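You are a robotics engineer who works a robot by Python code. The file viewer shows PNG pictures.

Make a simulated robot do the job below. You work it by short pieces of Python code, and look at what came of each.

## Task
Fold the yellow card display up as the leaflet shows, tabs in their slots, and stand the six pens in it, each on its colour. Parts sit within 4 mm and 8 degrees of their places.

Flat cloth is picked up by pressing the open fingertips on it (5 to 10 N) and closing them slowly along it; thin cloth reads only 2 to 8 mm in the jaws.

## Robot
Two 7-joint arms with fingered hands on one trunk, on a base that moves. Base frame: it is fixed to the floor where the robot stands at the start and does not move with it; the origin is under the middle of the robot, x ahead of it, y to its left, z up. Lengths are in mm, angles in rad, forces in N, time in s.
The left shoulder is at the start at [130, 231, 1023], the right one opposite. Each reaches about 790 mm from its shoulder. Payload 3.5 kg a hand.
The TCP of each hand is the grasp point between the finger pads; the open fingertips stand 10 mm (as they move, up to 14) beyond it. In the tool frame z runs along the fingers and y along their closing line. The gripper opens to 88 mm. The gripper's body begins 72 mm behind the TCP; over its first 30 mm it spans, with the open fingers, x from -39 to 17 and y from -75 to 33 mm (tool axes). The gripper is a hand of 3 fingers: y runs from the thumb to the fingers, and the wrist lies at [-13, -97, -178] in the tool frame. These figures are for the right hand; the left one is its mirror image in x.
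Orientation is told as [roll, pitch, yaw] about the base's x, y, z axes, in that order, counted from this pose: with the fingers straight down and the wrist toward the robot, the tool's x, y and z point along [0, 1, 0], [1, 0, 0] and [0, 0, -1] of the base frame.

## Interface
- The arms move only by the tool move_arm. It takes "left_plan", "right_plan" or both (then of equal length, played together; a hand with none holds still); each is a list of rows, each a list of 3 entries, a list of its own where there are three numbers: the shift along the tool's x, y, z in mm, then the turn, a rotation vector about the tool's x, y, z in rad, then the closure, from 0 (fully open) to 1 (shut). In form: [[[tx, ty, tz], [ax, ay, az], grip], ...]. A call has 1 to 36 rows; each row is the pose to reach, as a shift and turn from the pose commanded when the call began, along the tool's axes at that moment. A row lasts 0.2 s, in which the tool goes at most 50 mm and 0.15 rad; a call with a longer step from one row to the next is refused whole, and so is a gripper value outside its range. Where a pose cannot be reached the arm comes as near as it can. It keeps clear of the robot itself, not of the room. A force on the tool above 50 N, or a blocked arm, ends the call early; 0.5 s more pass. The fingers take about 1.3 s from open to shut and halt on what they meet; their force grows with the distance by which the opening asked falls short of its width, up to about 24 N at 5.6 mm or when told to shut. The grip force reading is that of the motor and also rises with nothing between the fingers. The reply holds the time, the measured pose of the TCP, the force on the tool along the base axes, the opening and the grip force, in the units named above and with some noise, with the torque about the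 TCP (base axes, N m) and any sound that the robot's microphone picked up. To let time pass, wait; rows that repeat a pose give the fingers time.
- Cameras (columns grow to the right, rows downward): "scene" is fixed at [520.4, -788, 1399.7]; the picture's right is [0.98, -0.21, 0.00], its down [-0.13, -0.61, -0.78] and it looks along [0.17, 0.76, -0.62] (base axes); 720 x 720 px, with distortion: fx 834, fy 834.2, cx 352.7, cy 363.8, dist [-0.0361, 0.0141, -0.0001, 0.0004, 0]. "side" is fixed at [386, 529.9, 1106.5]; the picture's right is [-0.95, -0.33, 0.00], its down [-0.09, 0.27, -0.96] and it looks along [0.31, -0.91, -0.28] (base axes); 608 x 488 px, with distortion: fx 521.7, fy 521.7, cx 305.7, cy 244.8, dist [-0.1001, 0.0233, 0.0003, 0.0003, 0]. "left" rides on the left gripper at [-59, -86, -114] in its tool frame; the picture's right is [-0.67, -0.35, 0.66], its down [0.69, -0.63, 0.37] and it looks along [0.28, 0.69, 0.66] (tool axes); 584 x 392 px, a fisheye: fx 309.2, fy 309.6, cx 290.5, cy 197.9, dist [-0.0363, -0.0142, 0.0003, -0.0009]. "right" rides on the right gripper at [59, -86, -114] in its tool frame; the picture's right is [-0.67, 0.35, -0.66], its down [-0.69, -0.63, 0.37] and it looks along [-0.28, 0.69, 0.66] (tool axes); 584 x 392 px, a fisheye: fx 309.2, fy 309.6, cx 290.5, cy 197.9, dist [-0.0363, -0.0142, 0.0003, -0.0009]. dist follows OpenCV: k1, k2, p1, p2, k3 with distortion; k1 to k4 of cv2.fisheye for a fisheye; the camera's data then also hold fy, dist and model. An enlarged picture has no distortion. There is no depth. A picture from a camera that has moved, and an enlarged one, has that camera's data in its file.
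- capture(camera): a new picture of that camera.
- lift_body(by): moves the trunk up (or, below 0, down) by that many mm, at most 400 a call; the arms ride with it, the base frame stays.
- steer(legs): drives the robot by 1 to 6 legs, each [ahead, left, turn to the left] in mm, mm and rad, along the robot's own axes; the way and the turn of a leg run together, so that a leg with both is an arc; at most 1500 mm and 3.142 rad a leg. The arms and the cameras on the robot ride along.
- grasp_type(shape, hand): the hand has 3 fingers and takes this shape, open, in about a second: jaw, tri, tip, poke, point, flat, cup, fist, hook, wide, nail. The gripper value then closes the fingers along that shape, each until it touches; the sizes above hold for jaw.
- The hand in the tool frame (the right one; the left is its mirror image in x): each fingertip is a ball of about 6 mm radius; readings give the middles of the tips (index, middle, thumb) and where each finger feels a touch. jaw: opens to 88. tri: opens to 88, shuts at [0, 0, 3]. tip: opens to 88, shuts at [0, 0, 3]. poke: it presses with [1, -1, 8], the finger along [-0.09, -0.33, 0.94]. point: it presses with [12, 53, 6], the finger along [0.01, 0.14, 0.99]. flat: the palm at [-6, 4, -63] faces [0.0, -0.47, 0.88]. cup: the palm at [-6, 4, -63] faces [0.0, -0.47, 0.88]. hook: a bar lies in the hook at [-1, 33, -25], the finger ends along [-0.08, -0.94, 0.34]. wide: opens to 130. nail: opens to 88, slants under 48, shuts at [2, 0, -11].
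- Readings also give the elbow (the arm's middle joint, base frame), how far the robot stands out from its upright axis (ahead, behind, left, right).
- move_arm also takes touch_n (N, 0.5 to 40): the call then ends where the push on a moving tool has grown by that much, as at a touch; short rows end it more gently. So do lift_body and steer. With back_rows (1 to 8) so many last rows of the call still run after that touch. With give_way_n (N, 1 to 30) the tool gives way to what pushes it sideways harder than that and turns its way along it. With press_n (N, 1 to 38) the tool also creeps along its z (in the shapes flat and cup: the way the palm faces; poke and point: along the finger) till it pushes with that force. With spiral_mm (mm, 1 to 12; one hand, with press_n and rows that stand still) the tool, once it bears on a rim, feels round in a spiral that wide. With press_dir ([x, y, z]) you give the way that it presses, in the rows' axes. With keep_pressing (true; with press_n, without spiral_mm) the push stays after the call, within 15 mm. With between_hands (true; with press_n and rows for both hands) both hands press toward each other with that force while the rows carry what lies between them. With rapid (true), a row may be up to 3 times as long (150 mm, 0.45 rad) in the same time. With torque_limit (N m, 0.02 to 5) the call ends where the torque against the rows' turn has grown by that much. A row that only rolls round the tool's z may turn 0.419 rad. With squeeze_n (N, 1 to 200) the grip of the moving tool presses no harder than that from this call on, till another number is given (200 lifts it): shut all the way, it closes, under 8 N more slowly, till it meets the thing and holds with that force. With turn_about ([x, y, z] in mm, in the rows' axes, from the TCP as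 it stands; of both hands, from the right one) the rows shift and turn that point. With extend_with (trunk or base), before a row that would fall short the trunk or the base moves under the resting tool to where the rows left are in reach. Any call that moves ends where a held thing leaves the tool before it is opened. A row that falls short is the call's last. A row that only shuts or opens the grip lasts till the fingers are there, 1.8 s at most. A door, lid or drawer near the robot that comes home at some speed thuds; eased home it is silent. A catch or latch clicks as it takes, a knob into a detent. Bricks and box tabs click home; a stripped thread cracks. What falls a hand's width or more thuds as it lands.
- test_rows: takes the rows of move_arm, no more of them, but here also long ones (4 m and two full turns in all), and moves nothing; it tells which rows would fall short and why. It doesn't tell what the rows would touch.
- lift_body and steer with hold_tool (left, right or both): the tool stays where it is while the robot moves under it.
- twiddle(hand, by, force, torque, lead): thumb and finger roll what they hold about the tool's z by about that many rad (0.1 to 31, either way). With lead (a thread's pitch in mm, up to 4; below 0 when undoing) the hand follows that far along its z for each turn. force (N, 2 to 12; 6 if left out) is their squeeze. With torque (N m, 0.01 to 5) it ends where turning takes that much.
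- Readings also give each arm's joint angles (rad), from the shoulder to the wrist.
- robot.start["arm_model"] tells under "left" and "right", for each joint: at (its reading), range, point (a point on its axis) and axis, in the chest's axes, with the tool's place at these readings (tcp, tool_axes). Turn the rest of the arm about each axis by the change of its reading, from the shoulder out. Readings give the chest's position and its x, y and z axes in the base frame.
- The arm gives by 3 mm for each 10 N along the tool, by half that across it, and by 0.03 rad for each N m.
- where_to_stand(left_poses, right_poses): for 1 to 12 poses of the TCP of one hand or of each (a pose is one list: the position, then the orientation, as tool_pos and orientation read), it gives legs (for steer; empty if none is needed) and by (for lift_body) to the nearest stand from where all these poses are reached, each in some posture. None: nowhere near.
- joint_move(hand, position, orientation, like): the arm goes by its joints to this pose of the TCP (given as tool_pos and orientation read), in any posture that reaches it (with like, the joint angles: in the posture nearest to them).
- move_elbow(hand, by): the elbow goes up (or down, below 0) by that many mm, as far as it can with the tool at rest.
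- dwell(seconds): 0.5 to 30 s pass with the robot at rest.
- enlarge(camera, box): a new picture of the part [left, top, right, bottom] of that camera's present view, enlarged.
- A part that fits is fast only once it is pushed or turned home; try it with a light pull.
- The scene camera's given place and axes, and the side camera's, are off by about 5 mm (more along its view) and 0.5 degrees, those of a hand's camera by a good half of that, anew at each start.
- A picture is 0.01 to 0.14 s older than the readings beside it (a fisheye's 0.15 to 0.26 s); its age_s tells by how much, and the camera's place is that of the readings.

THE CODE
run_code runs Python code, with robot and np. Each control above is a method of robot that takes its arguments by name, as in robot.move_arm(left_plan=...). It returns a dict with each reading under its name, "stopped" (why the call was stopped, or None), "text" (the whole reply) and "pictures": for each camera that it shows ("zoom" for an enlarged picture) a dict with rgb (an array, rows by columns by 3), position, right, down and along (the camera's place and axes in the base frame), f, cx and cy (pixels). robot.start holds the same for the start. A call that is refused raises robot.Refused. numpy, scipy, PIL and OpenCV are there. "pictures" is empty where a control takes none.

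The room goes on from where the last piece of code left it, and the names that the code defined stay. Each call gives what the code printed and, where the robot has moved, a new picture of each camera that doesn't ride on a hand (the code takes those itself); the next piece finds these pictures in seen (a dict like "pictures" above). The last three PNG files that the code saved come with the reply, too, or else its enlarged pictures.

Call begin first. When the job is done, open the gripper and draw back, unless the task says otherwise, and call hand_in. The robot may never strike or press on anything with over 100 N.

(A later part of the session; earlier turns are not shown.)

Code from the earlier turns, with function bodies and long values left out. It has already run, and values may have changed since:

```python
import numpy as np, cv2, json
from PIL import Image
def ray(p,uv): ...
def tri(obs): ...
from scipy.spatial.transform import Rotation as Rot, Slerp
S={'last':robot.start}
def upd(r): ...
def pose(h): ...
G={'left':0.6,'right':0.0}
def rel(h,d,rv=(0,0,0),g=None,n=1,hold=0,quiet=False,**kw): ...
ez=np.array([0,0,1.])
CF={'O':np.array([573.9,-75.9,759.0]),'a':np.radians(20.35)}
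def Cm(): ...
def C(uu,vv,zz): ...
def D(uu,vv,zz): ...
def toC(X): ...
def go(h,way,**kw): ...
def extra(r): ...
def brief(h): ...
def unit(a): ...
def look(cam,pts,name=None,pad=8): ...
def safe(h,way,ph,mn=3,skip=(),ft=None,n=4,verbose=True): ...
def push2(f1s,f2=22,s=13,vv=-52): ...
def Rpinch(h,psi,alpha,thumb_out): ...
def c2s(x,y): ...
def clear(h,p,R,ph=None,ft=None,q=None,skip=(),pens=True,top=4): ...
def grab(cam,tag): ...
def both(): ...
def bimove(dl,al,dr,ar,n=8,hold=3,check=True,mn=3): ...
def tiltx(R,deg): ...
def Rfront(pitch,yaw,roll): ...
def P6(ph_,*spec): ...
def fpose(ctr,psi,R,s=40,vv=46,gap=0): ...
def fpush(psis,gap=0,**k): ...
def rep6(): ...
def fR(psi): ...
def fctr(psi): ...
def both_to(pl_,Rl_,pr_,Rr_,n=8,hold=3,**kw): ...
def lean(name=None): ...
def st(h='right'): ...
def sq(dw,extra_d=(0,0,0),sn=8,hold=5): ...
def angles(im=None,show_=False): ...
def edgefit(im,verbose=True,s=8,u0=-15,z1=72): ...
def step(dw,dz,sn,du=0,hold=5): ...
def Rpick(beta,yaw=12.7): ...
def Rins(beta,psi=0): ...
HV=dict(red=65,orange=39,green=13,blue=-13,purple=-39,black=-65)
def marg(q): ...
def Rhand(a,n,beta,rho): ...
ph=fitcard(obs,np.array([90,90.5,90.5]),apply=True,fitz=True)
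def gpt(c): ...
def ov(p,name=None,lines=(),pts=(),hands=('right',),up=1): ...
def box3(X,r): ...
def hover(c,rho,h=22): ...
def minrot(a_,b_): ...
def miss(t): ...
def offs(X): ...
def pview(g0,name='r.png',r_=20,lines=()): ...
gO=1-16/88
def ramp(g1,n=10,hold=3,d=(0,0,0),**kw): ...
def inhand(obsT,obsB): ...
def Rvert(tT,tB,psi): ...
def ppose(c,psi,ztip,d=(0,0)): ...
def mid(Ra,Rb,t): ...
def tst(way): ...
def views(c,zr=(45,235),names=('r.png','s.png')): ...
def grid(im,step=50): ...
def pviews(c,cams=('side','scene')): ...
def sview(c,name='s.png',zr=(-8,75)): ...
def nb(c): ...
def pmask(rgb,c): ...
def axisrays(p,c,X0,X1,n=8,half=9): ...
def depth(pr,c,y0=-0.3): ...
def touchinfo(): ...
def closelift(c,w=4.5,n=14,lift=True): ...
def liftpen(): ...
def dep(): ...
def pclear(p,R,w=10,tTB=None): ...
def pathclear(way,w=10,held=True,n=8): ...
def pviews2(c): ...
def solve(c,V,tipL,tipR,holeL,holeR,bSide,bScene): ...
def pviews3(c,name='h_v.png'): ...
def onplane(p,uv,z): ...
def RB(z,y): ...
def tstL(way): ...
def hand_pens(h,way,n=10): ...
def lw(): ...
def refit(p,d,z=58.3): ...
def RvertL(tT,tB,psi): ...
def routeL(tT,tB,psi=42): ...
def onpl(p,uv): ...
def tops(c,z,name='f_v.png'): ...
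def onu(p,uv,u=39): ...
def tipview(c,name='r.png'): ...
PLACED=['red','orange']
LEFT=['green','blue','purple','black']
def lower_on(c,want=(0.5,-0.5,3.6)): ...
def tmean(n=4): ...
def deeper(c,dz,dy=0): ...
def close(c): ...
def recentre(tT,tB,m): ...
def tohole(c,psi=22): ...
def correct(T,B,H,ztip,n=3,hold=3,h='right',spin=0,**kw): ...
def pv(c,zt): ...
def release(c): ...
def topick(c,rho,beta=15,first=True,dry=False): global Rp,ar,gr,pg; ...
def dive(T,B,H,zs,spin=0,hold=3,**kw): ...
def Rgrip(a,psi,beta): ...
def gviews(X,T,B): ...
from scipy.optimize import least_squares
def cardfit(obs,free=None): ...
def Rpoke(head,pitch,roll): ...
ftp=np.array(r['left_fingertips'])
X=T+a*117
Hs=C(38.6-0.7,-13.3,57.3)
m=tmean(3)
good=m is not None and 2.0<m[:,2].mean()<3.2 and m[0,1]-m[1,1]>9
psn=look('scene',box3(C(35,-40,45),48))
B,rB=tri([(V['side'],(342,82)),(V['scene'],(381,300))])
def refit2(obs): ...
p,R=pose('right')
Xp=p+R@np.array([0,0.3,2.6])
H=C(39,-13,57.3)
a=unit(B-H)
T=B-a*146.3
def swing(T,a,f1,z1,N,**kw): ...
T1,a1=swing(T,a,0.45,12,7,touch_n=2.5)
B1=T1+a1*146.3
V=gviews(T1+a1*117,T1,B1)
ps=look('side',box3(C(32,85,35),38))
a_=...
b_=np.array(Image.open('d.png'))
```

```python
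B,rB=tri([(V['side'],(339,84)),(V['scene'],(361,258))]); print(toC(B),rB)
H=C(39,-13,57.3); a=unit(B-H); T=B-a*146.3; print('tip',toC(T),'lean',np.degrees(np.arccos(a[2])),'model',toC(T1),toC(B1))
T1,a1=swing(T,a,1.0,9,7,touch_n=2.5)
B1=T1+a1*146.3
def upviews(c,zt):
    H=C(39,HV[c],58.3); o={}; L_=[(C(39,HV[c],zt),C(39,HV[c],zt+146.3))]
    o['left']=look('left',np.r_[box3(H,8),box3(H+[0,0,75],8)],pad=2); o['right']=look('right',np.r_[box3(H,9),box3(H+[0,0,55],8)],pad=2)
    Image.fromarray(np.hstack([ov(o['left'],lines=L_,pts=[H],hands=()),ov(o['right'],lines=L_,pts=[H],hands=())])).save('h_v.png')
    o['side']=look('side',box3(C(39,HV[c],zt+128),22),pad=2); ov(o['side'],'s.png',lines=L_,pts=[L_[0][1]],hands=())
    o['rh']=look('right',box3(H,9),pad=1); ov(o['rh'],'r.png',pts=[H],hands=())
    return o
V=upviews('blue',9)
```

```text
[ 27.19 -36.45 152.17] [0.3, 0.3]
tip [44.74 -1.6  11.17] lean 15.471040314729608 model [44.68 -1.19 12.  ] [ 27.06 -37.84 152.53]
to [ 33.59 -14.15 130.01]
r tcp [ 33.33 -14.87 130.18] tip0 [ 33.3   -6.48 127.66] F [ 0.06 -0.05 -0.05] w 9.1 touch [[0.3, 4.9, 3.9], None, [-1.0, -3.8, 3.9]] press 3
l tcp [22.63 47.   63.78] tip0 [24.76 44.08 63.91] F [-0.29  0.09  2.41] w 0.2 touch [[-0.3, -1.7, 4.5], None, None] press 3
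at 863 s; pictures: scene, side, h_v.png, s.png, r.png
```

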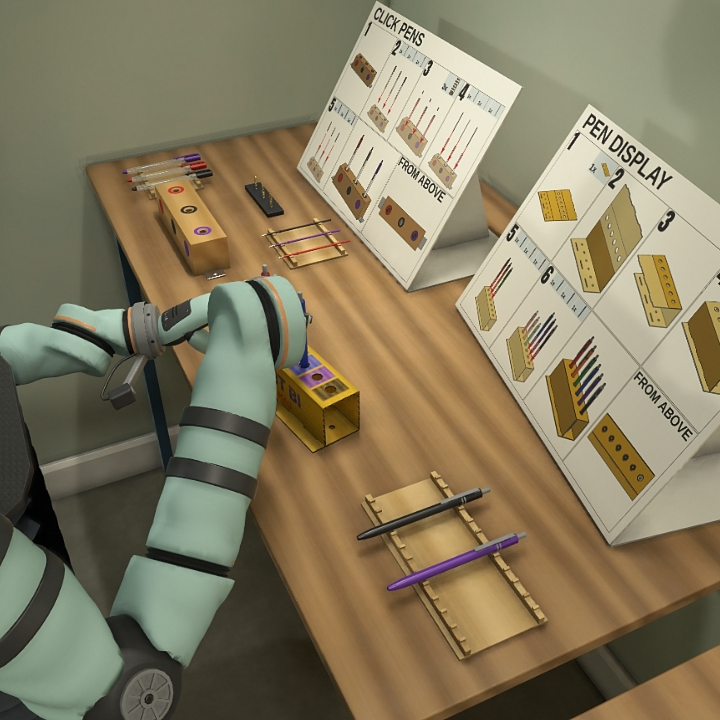

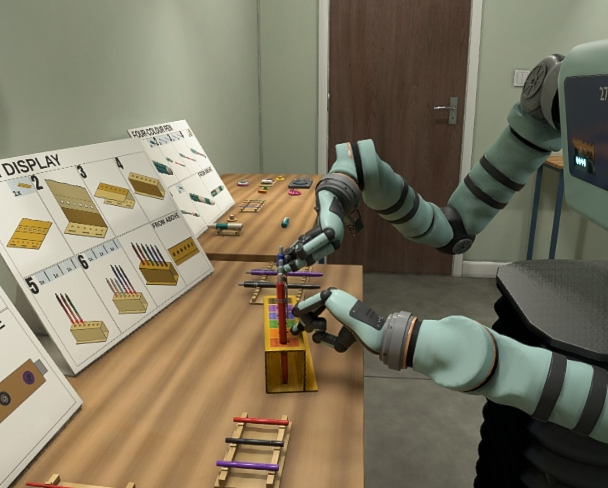

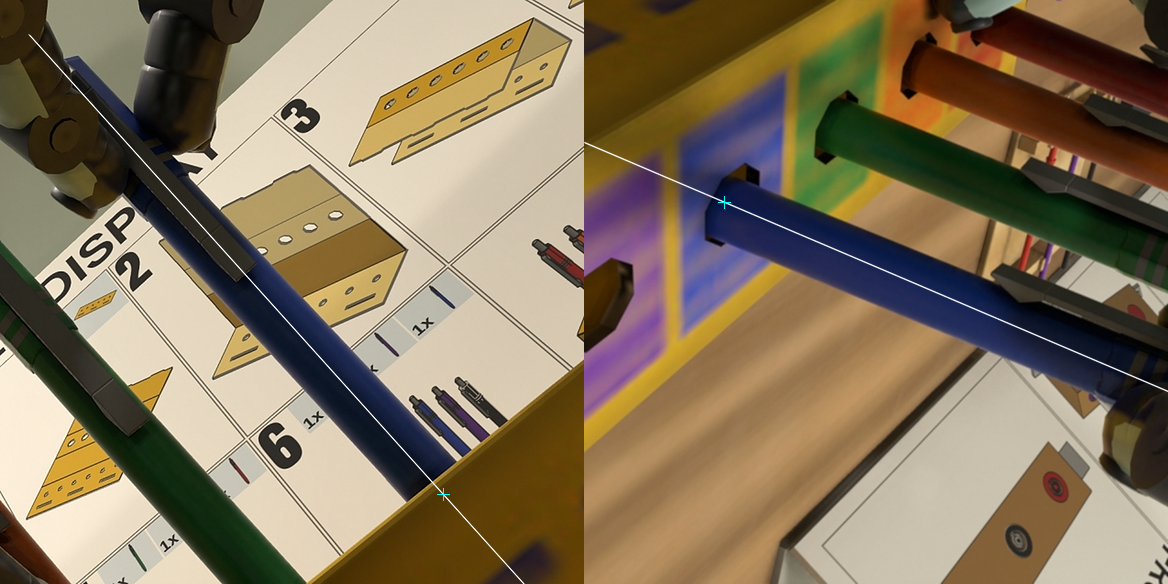

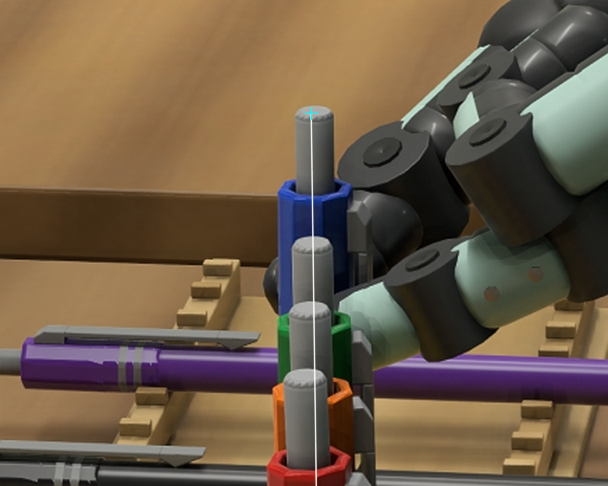

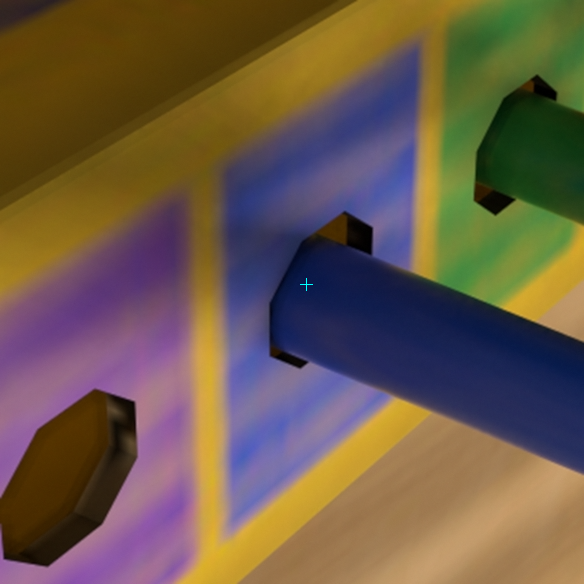

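```python
H=C(39,-13,58.3)
psn=look('scene',np.r_[box3(C(39,-39,58),10),box3(H+[0,0,98],5)],pad=2); ov(psn,'d.png',hands=(),pts=[H,C(39,-39,58.3),C(39,-13,155.3)],lines=[(H,C(39,-13,155.3))])
ps2=look('scene',box3(C(39,-26,58),15),pad=1); ov(ps2,'s.png',hands=(),pts=[H,C(39,-39,58.3)])
```

```text
at 863 s; pictures: d.png, s.png
```

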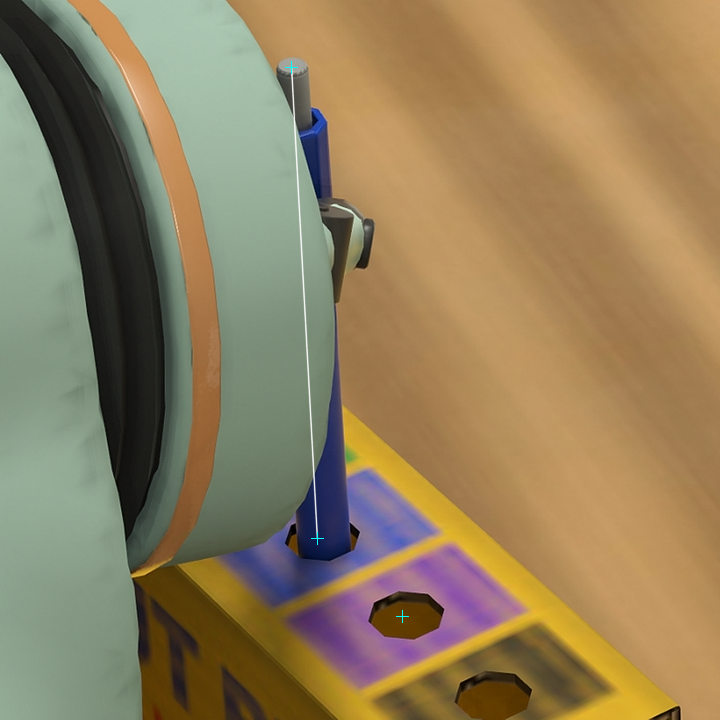

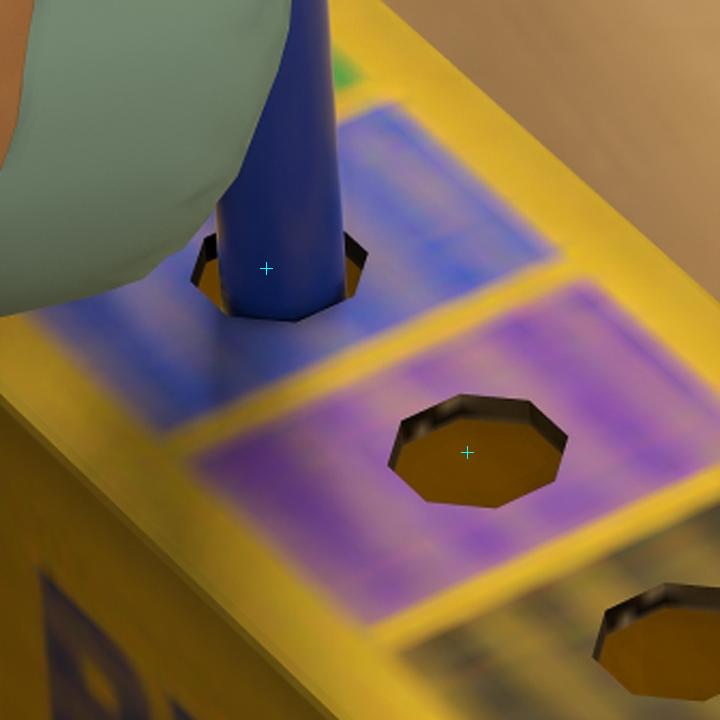

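```python
refit2([(ps2,(280,267),(39,-13,58.3)),(ps2,(478,451),(39,-39,58.3)),(psn,(494,694),(39,-65,58.3))])
B,rB=tri([(V['side'],(315,113)),(psn,(292,66))]); print('B',toC(B),rB)
def penplane(p_,c,z0,z1):
    P_,ws=axisrays(p_,c,C(39,HV[c],z0),C(39,HV[c],z1),n=12); o=p_['position']; dirs=np.array([unit(X_-o) for X_ in P_]); n_=np.linalg.svd(dirs)[2][-1]
    print(len(P_),np.round(ws,1),'n',(Cm().T@n_).round(4)); return n_,o
nL,oL=penplane(V['left'],'blue',64,98); nR,oR=penplane(V['right'],'blue',66,98)
aa=unit(np.cross(nL,nR)); aa*=np.sign(aa[2]); print('axis',(Cm().T@aa).round(4),'hole',toC(B-aa*(toC(B)[2]-58)),'tip',toC(B-aa*146.3))
e1,e2=ray(V['left'],(305,583))[1],ray(V['left'],(583,365))[1]; ne=unit(np.cross(e1,e2)); print('edge plane',(Cm().T@ne).round(4))
o,d=ray(ps2,(282,267)); print('scene: pen in hole',toC(onplane(ps2,(282,267),CF['O'][2]+58.3)))
```

```text
shift [ 1.  -0.2] turn -0.19 res [0.2 0.1 0.3]
B [ 37.88 -12.84 155.28] [0.3, 0.3]
5 [9.8 9.8 7.6 7.6 7.6] n [-0.4  -0.91  0.07]
12 [8.  7.9 7.7 7.8 7.9 8.  8.1 8.1 8.2 8.2 8.2 8. ] n [ 0.73 -0.69  0.02]
axis [0.03 0.06 1.  ] hole [ 34.61 -18.56  58.22] tip [ 32.96 -21.44   9.32]
edge plane [ 0.03  0.01 -1.  ]
scene: pen in hole [ 39.07 -13.39  58.3 ]
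at 863 s; pictures: none, as the robot has not moved
```

```python
T=C(39.85,-13.55,9.0); H=C(39,-13,58.3)
r=dive(T,B,H,[7,5,3,1.5,0.3,-0.5],hold=2,touch_n=1.2); brief('left')
V=tops('blue',146.7)
```

```text
shift [ 0.8 -0.  -9.4] turn [0.3 0.8 0. ]
r tcp [ 33.6  -12.   122.18] tip0 [ 33.54  -3.59 119.72] F [-0.19  0.03  0.14] w 9.0 touch [[-0.7, 5.0, 4.0], None, [-1.2, -3.3, 3.2]] press 3
l tcp [20.57 48.25 62.48] tip0 [23.08 45.25 64.28] F [-1.    0.13  2.38] w 0.2 touch [[-1.3, -0.1, 5.9], None, None] press 3
at 865 s; pictures: scene, side, f_v.png
```

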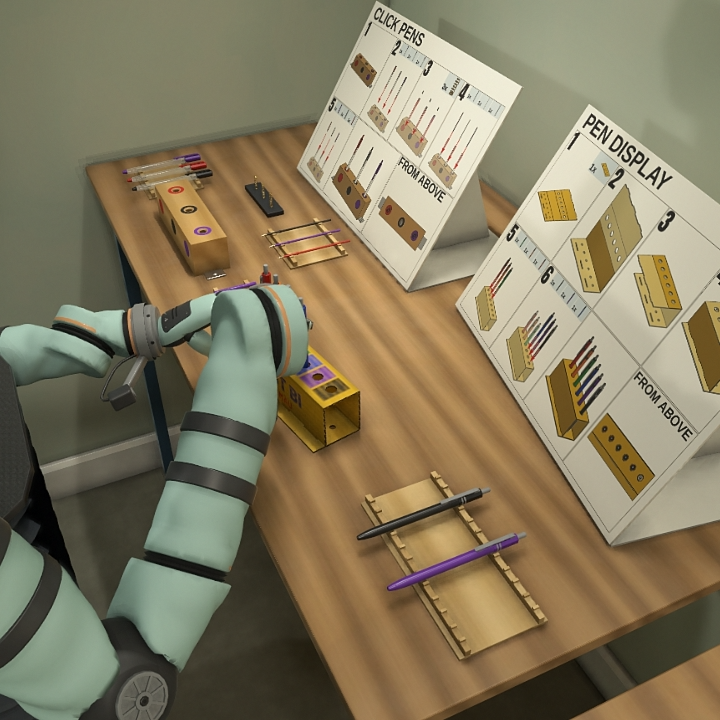

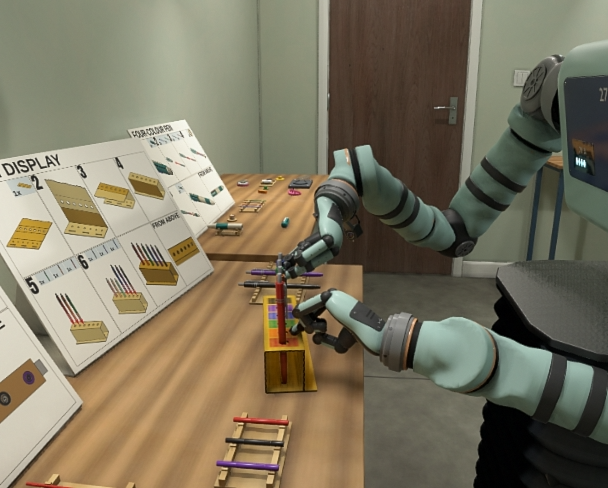

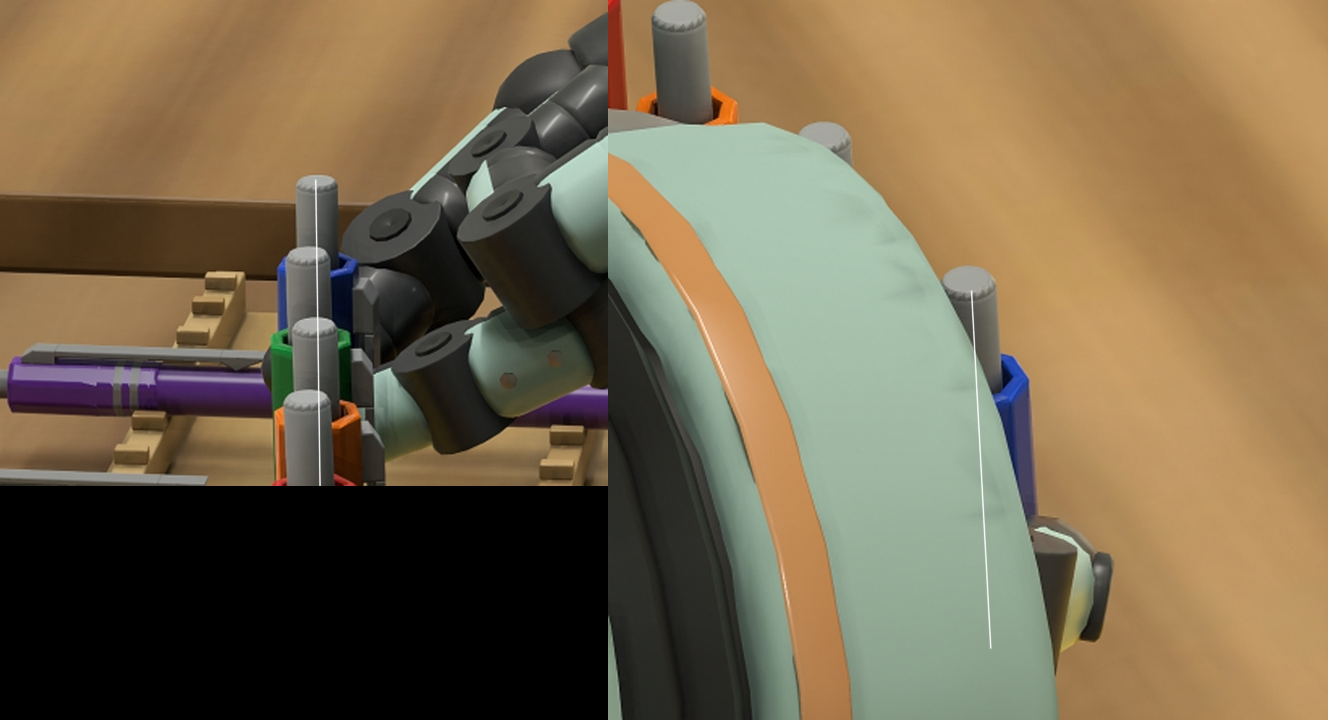

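```python
B,rB=tri([(V['side'],(317,182)),(V['scene'],(969-608,280))]); print('B',toC(B),rB)
```

```text
B [ 39.28 -11.89 146.77] [0.4, 0.4]
at 865 s; pictures: none, as the robot has not moved
```

```python
print(release('blue')); brief('right')
r=rel('left',(0,0,12),n=4,hold=1,quiet=True); brief('left')
r=rel('left',D(-25,15,15),n=3,hold=2,quiet=True); brief('left'); print(r['left_joint angles'])
psn=look('scene',box3(C(39,0,70),70),'d.png')
V={}
for cam in ('side','scene'): V[cam]=look(cam,np.r_[box3(C(39,-13,146),10),box3(C(39,65,146),10)],pad=2)
a_=ov(V['side'],hands=()); b_=ov(V['scene'],hands=()); a_=np.vstack([a_,np.zeros((720-a_.shape[0],a_.shape[1],3),np.uint8)])
Image.fromarray(np.hstack([a_,b_])).save('f_v.png')
ps=look('side',box3(C(32,85,35),38)); ov(ps,'s.png',hands=())
```

```text
t 869.0 gf 0.0 r tcp [ 33.72 -13.48 121.78] tip0 [ 33.27   0.48 120.62] F [-0.13 -0.1   0.07] w 14.7 touch None press 3
    [-0.4, 13.7, 2.9] [-1.2, -14.6, 2.7]
r tcp [  7.13 -20.02 148.88] tip0 [  6.68  -6.06 147.72] F [0.62 0.16 0.9 ] w 14.7 touch None press 3
worst ('thumbtip/p3', 98.0) q [ 0.53  0.65 -0.14  2.09  1.73 -1.39 -1.21]
(np.float64(26.4), 'blue', 'clip', [0.0, 17.0, 2.0]) every row is in reach
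True
r tcp [  20.64 -131.29  173.98] tip0 [  18.62 -113.99  172.52] F [-0.35 -1.05 -0.5 ] w 20.1 touch None press 3
l tcp [21.6  48.35 74.58] tip0 [22.8  45.32 73.69] F [-0.06 -0.63 -0.3 ] w 0.2 touch None press None
l tcp [-3.38 63.83 88.88] tip0 [-3.15 61.8  87.04] F [-0.2   0.08 -0.03] w 0.2 touch None press None
[-0.183, 0.047, -0.471, 2.173, -0.579, -0.239, 0.621]
at 875 s; pictures: scene, side, d.png, f_v.png, s.png
```

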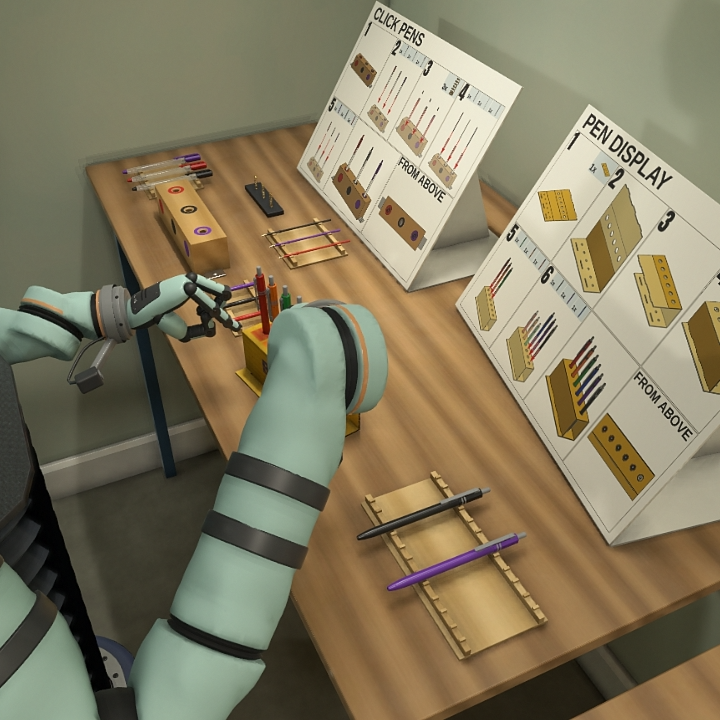

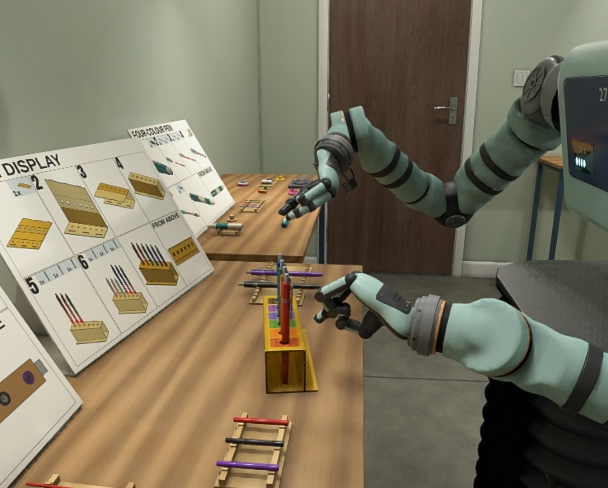

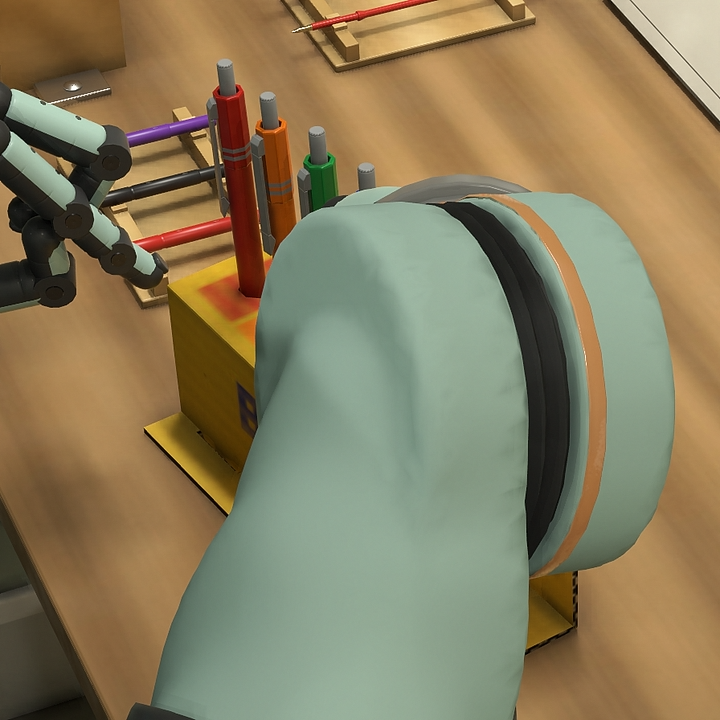

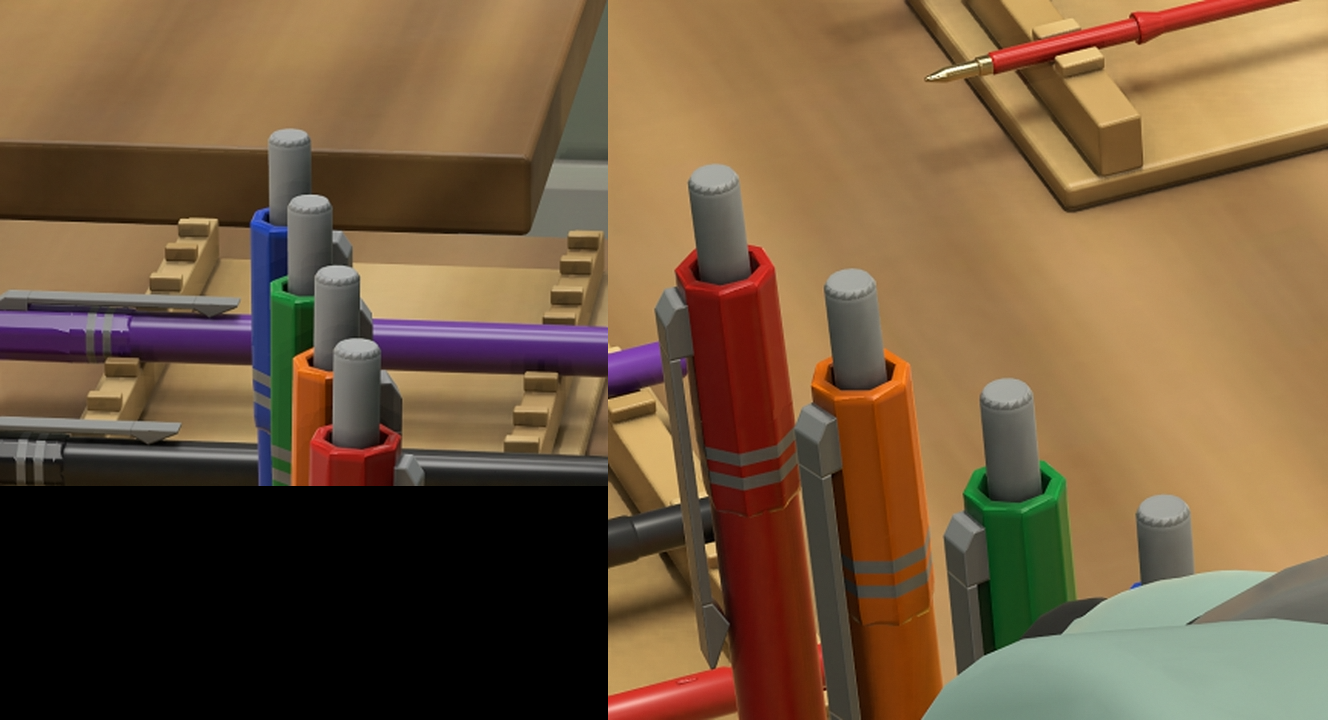

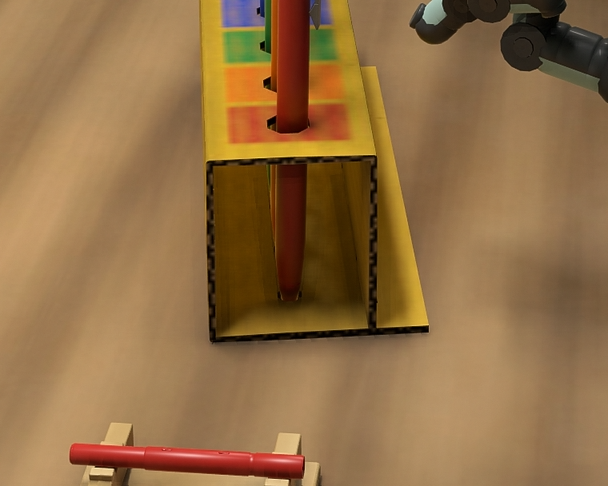

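```python
for c,s_,n_ in [('red',(357,346),(714,176)),('orange',(337,273),(850,281)),('green',(310,202),(1006,391)),('blue',(289,136),(1163,507))]:
    B,rB=tri([(V['side'],s_),(V['scene'],(n_[0]-608,n_[1]))]); print(c,toC(B),rB)
print(PLACED,LEFT)
R00=np.array([[0,1,0],[1,0,0],[0,0,-1.]]).T; Rpark=Rot.from_euler('xyz',[-0.646,-0.339,0.201]).as_matrix()@R00; ppark=np.array([523.1,50.5,827.2])+D(0,-5,12)
pL,RL=pose('left'); way=[(C(-22,110,100),mid(RL,Rpark,0.6),0.0),(ppark,Rpark,0.0)]
t=tstL(way); ok=safe('left',way,ph,ft=ftp); hp=hand_pens('left',way); print(t,hp)
if ok and 'short' not in t and hp[0]>8: go('left',way,vmax=18,wmax=0.1,hold=1,quiet=True); brief('left')
for rho,beta in [(14,15),(17,15),(20,15),(14,12),(17,10)]: topick('purple',rho,beta,dry=True)
```

```text
red [ 35.31  67.17 146.75] [0.3, 0.3]
orange [ 36.22  42.62 146.71] [0.3, 0.3]
green [ 38.11  16.88 146.74] [0.3, 0.3]
blue [ 39.49  -8.88 146.77] [0.3, 0.3]
['red', 'orange', 'green', 'blue'] ['purple', 'black']
worst ('indextip/p2', 32.0) q [ 0.05  0.6  -0.29  2.33  0.69 -0.92  1.03]
every row is in reach (np.float64(26.2), 'indextip', 'red')
l tcp [ -4.38 127.09  81.08] tip0 [ -5.03 124.37  80.64] F [-0.68  0.19  0.  ] w 0.2 touch None press None
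14 15 every row is in reach
17 15 every row is in reach
20 15 right hand would fall short: row 8 (row 8: the arm is stretched; short by 11.0 mm and 0.0 
14 12 every row is in reach
17 10 every row is in reach
at 878 s; pictures: scene, side
```

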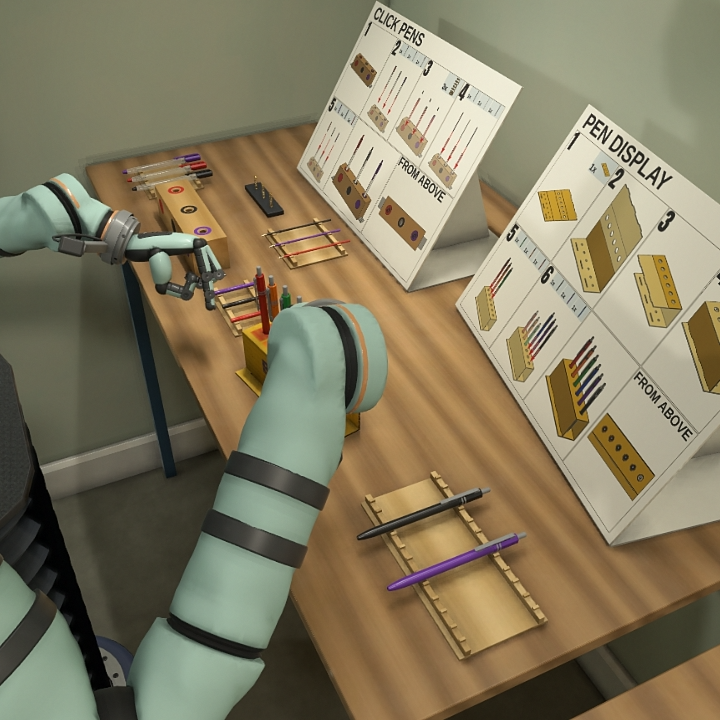

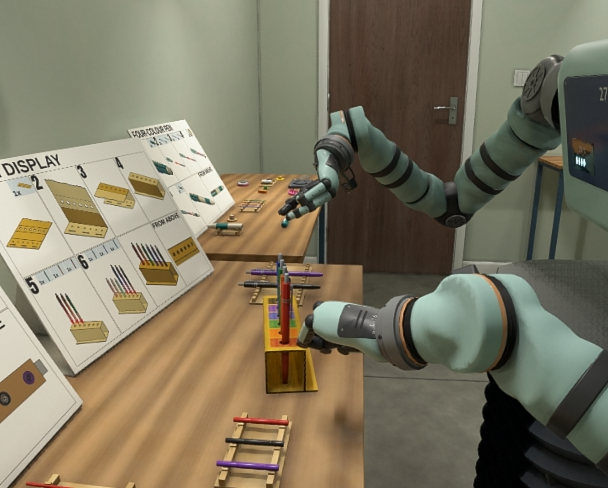

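```python
ok=topick('purple',15,15); print(ok)
psn=look('scene',box3(C(39,0,45),62),'d.png')
tipview('blue')
print(gO)
```

```text
15 15 every row is in reach
worst ('thumbtip/pens', 43.0) q [ 1.06  0.8  -0.54  0.76  2.7  -2.18 -0.69]
right tcp [  31.89 -297.84   44.28] tips [[33.3, -284.1, 44.7], [46.4, -313.0, 79.1], [28.1, -310.8, 38.2]] F [ 0.09 -0.21  0.01] q [1.038, 0.745, -0.51, 0.682, 2.62, -2.171, -0.771] elb [-209.55 -353.37  232.78]
True
0.8181818181818181
at 882 s; pictures: scene, side, d.png, r.png
```

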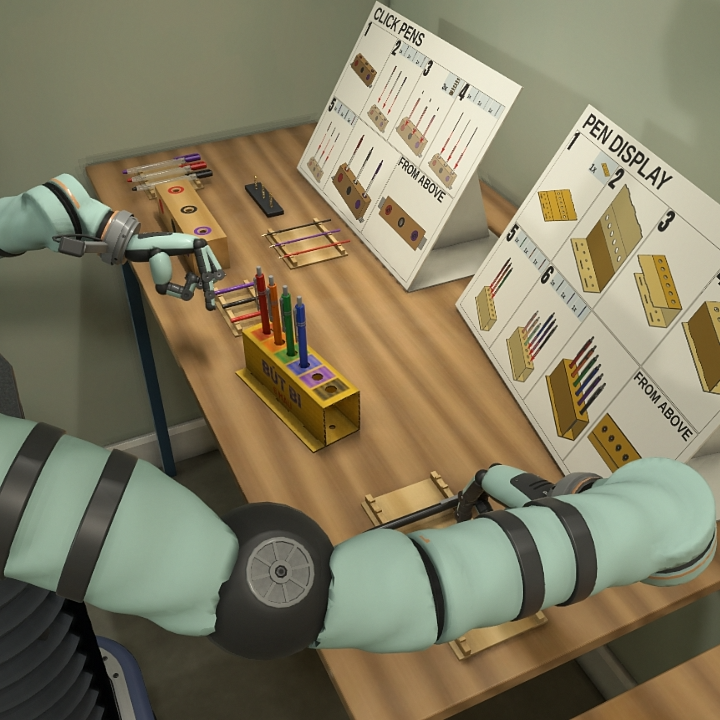

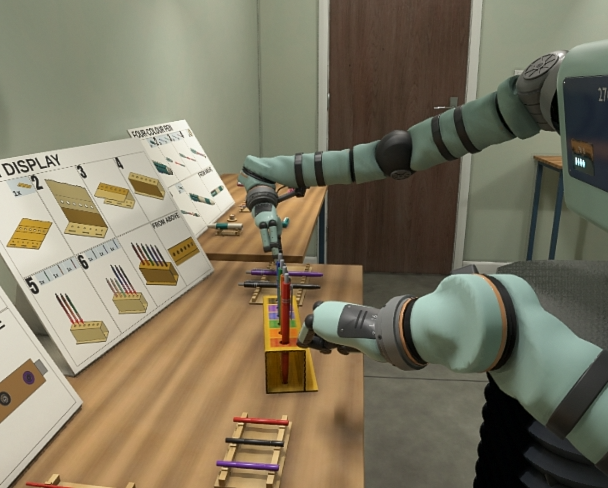

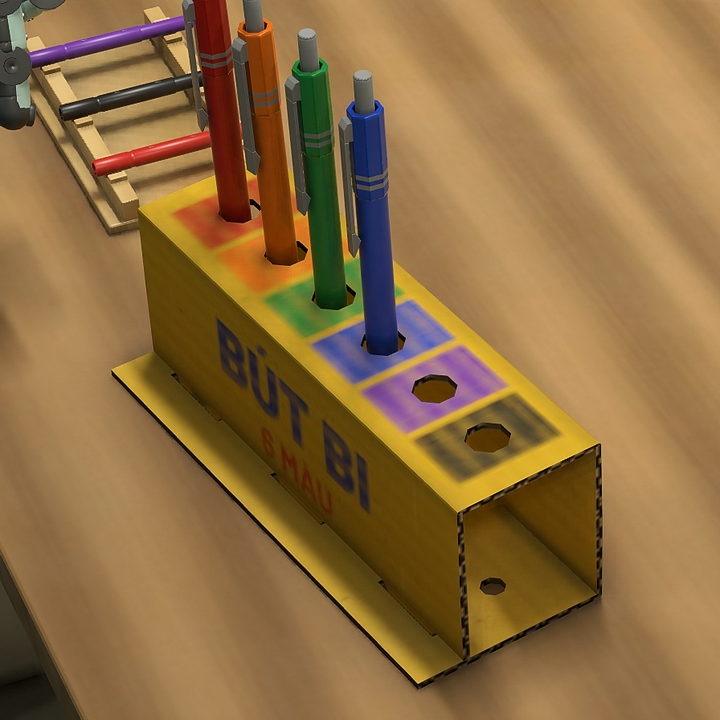

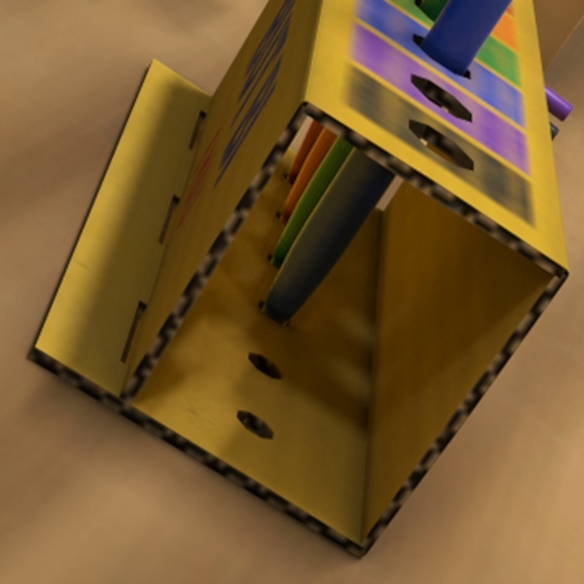

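```python
refit(psn,dict(red=(240,209),orange=(286,252),green=(334,295),blue=(383,341.5),purple=(434.5,388.5),black=(487.5,437)))
print('base hole',toC(onplane(psn,(492.5,586),CF['O'][2]+2.3)))
pr=lower_on('purple',want=(0.5,-0.5,3.8))
```

```text
shift [0.3 0. ] turn -0.00 res [0.1 0.2 0.3 0.2 0.  0.2]
base hole [ 39.5  -64.51   2.3 ]
r tcp [  27.34 -296.94   22.88] tip0 [  28.78 -283.22   23.27] F [0.14 0.24 0.11] w 15.4 touch None press None
pen in tool [-2.4 -0.5  5. ] [0.3, 13.4, 3.3] [0.6, -14.5, 2.7]
n 7 w 8.0 pen depth z=4.9 if centred (dz/dy 1.50)
at 885 s; pictures: scene, side, r.png, s.png
```

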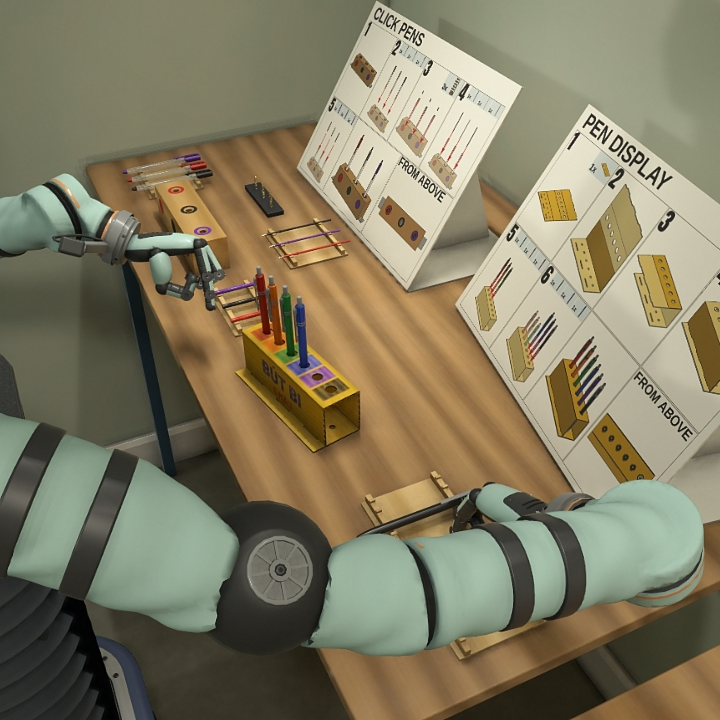

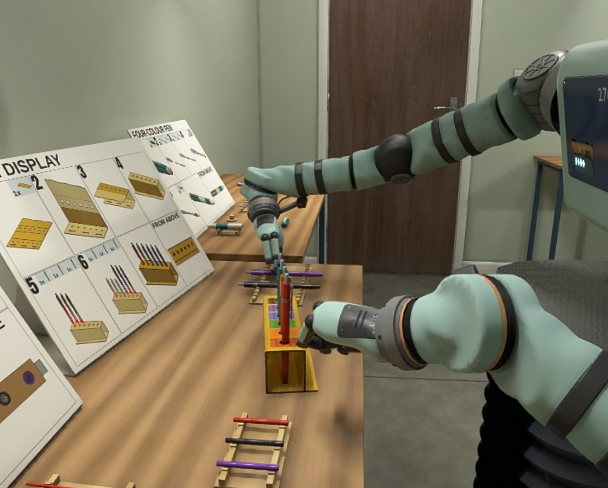

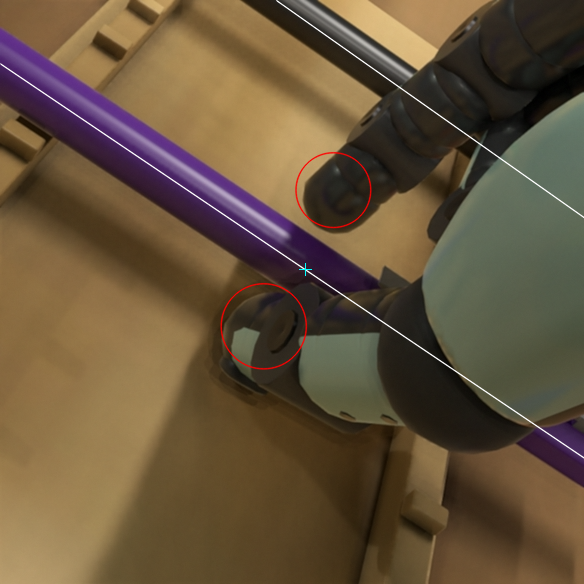

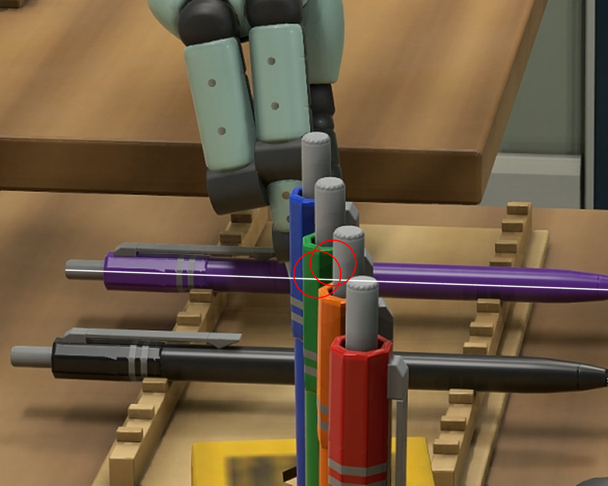

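```python
deeper('purple',1.1)
m=close('purple')
```

```text
pen in tool [-1.8  0.2  3.5]
n 7 w 7.9 pen depth z=2.9 if centred (dz/dy 1.49)
t 890.6 gf 3.2 r tcp [  27.58 -297.38   21.18] tip0 [  27.48 -286.92   21.12] F [ 0.    0.01 -0.18] w 7.0 touch [[1.5, 5.0, 2.8], None, [0.5, -4.1, 1.1]] press None
    [1.3, 9.9, 3.1] [0.3, -9.6, 2.5]
touch mean [[1.2, 5.0, 3.4], [0.1, -4.1, 2.1]] z 2.76 sep 9.0 balls [1.3, 9.9, 3.1] [0.3, -9.6, 2.5] w 7.0 gf 3.0
n 6 w 7.9 pen depth z=2.0 if centred (dz/dy 1.48)
at 893 s; pictures: scene, side, r.png
```

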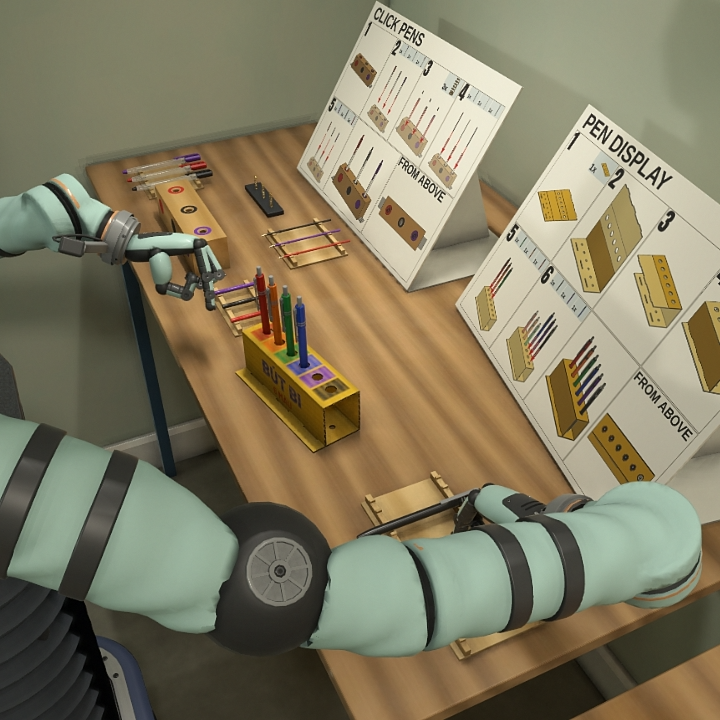

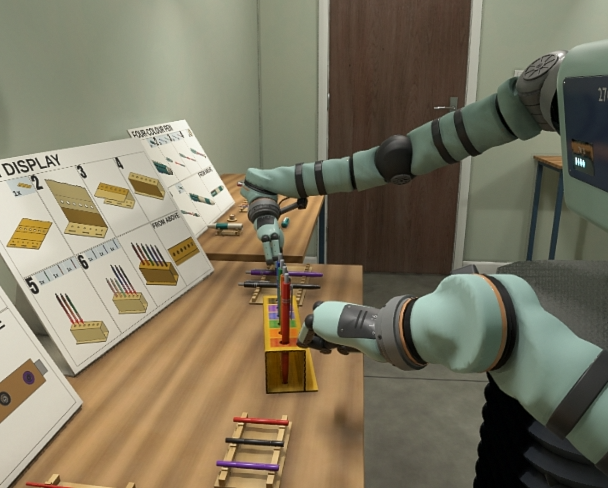

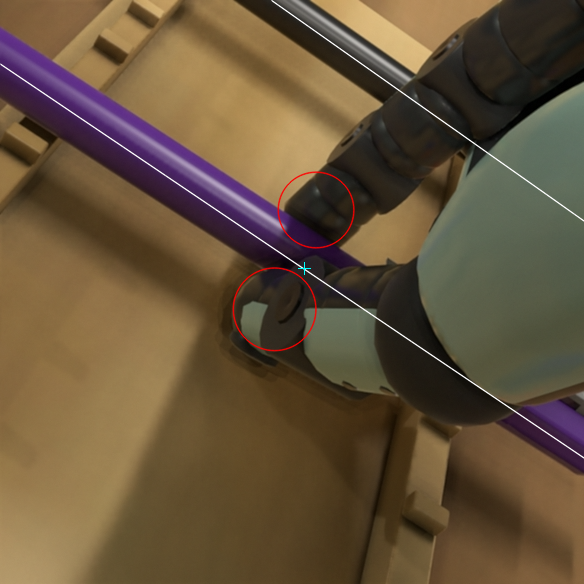

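```python
pr,ps=liftpen(); m=tmean()
```

```text
r tcp [  26.66 -297.73   55.48] tip0 [  26.56 -287.28   55.42] F [ 0.06 -0.08  0.25] w 7.0 touch [[1.5, 4.9, 2.7], None, [0.2, -3.9, 1.9]] press None
2.8
pred [[ 76. 127.]
 [546. 443.]] [[562. 256.]
 [ 44. 239.]]
touch mean [[1.2, 5.0, 2.8], [0.0, -4.0, 1.9]] z 2.35 sep 8.9 balls [1.3, 9.9, 3.1] [-0.1, -9.6, 2.6] w 7.5 gf 3.1
at 897 s; pictures: scene, side, r.png, s.png
```

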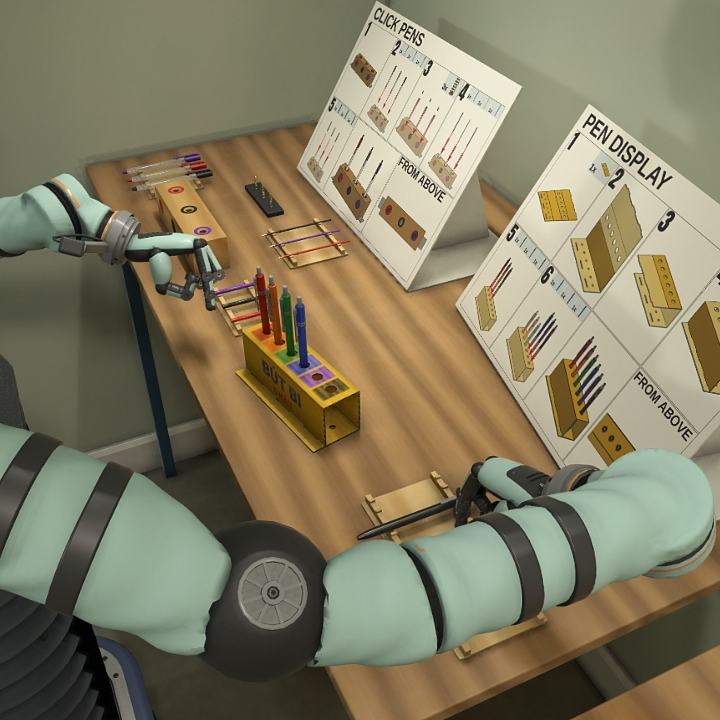

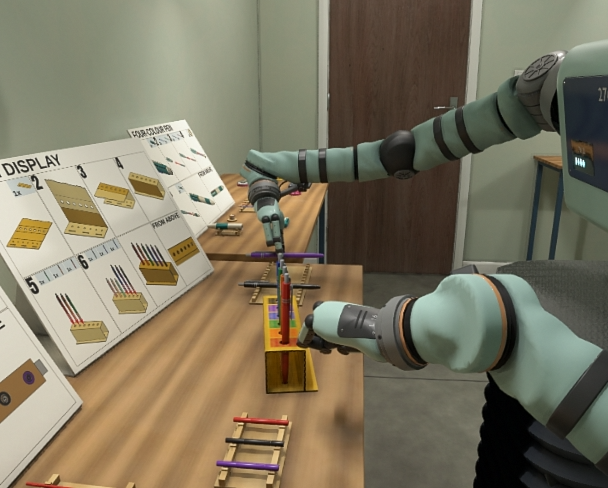

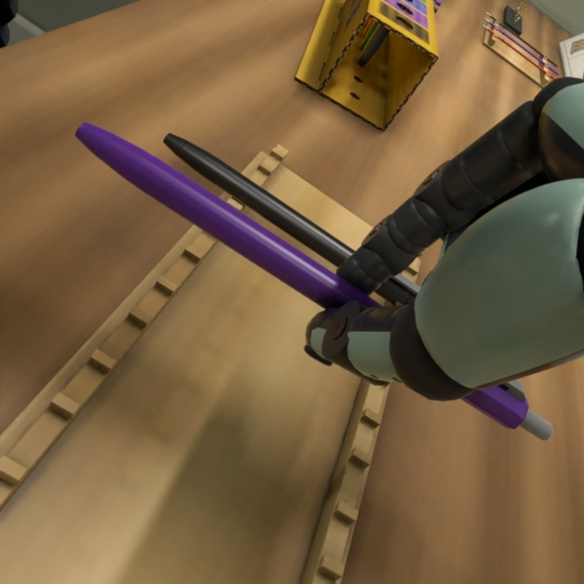

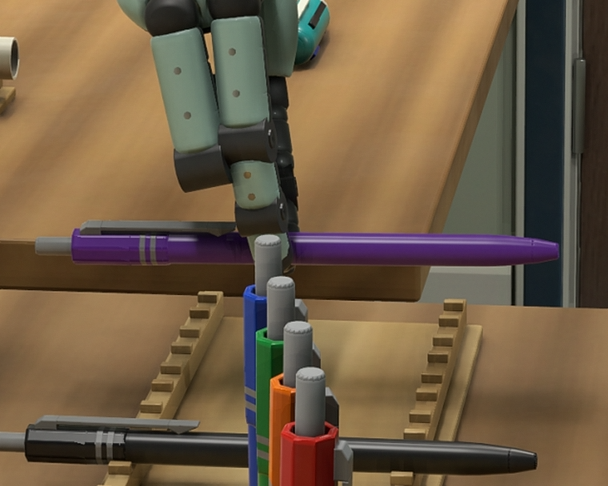

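```python
tT,tB=inhand([(pr,(80,130)),(ps,(559,251))],[(pr,(548,432)),(ps,(36,246))])
m2=tmean(4)
```

```text
tip [76.7 -0.4 21.8] [0.2, 0.2] btn [-65.1   4.4 -13.4] [0.1, 0.1] len 146.1 axis [-0.97  0.03 -0.24]
touch mean [[0.9, 4.8, 2.8], [-0.0, -4.0, 2.1]] z 2.48 sep 8.8 balls [1.3, 9.9, 3.1] [-0.1, -9.6, 2.6] w 7.5 gf 3.0
at 899 s; pictures: scene, side
```

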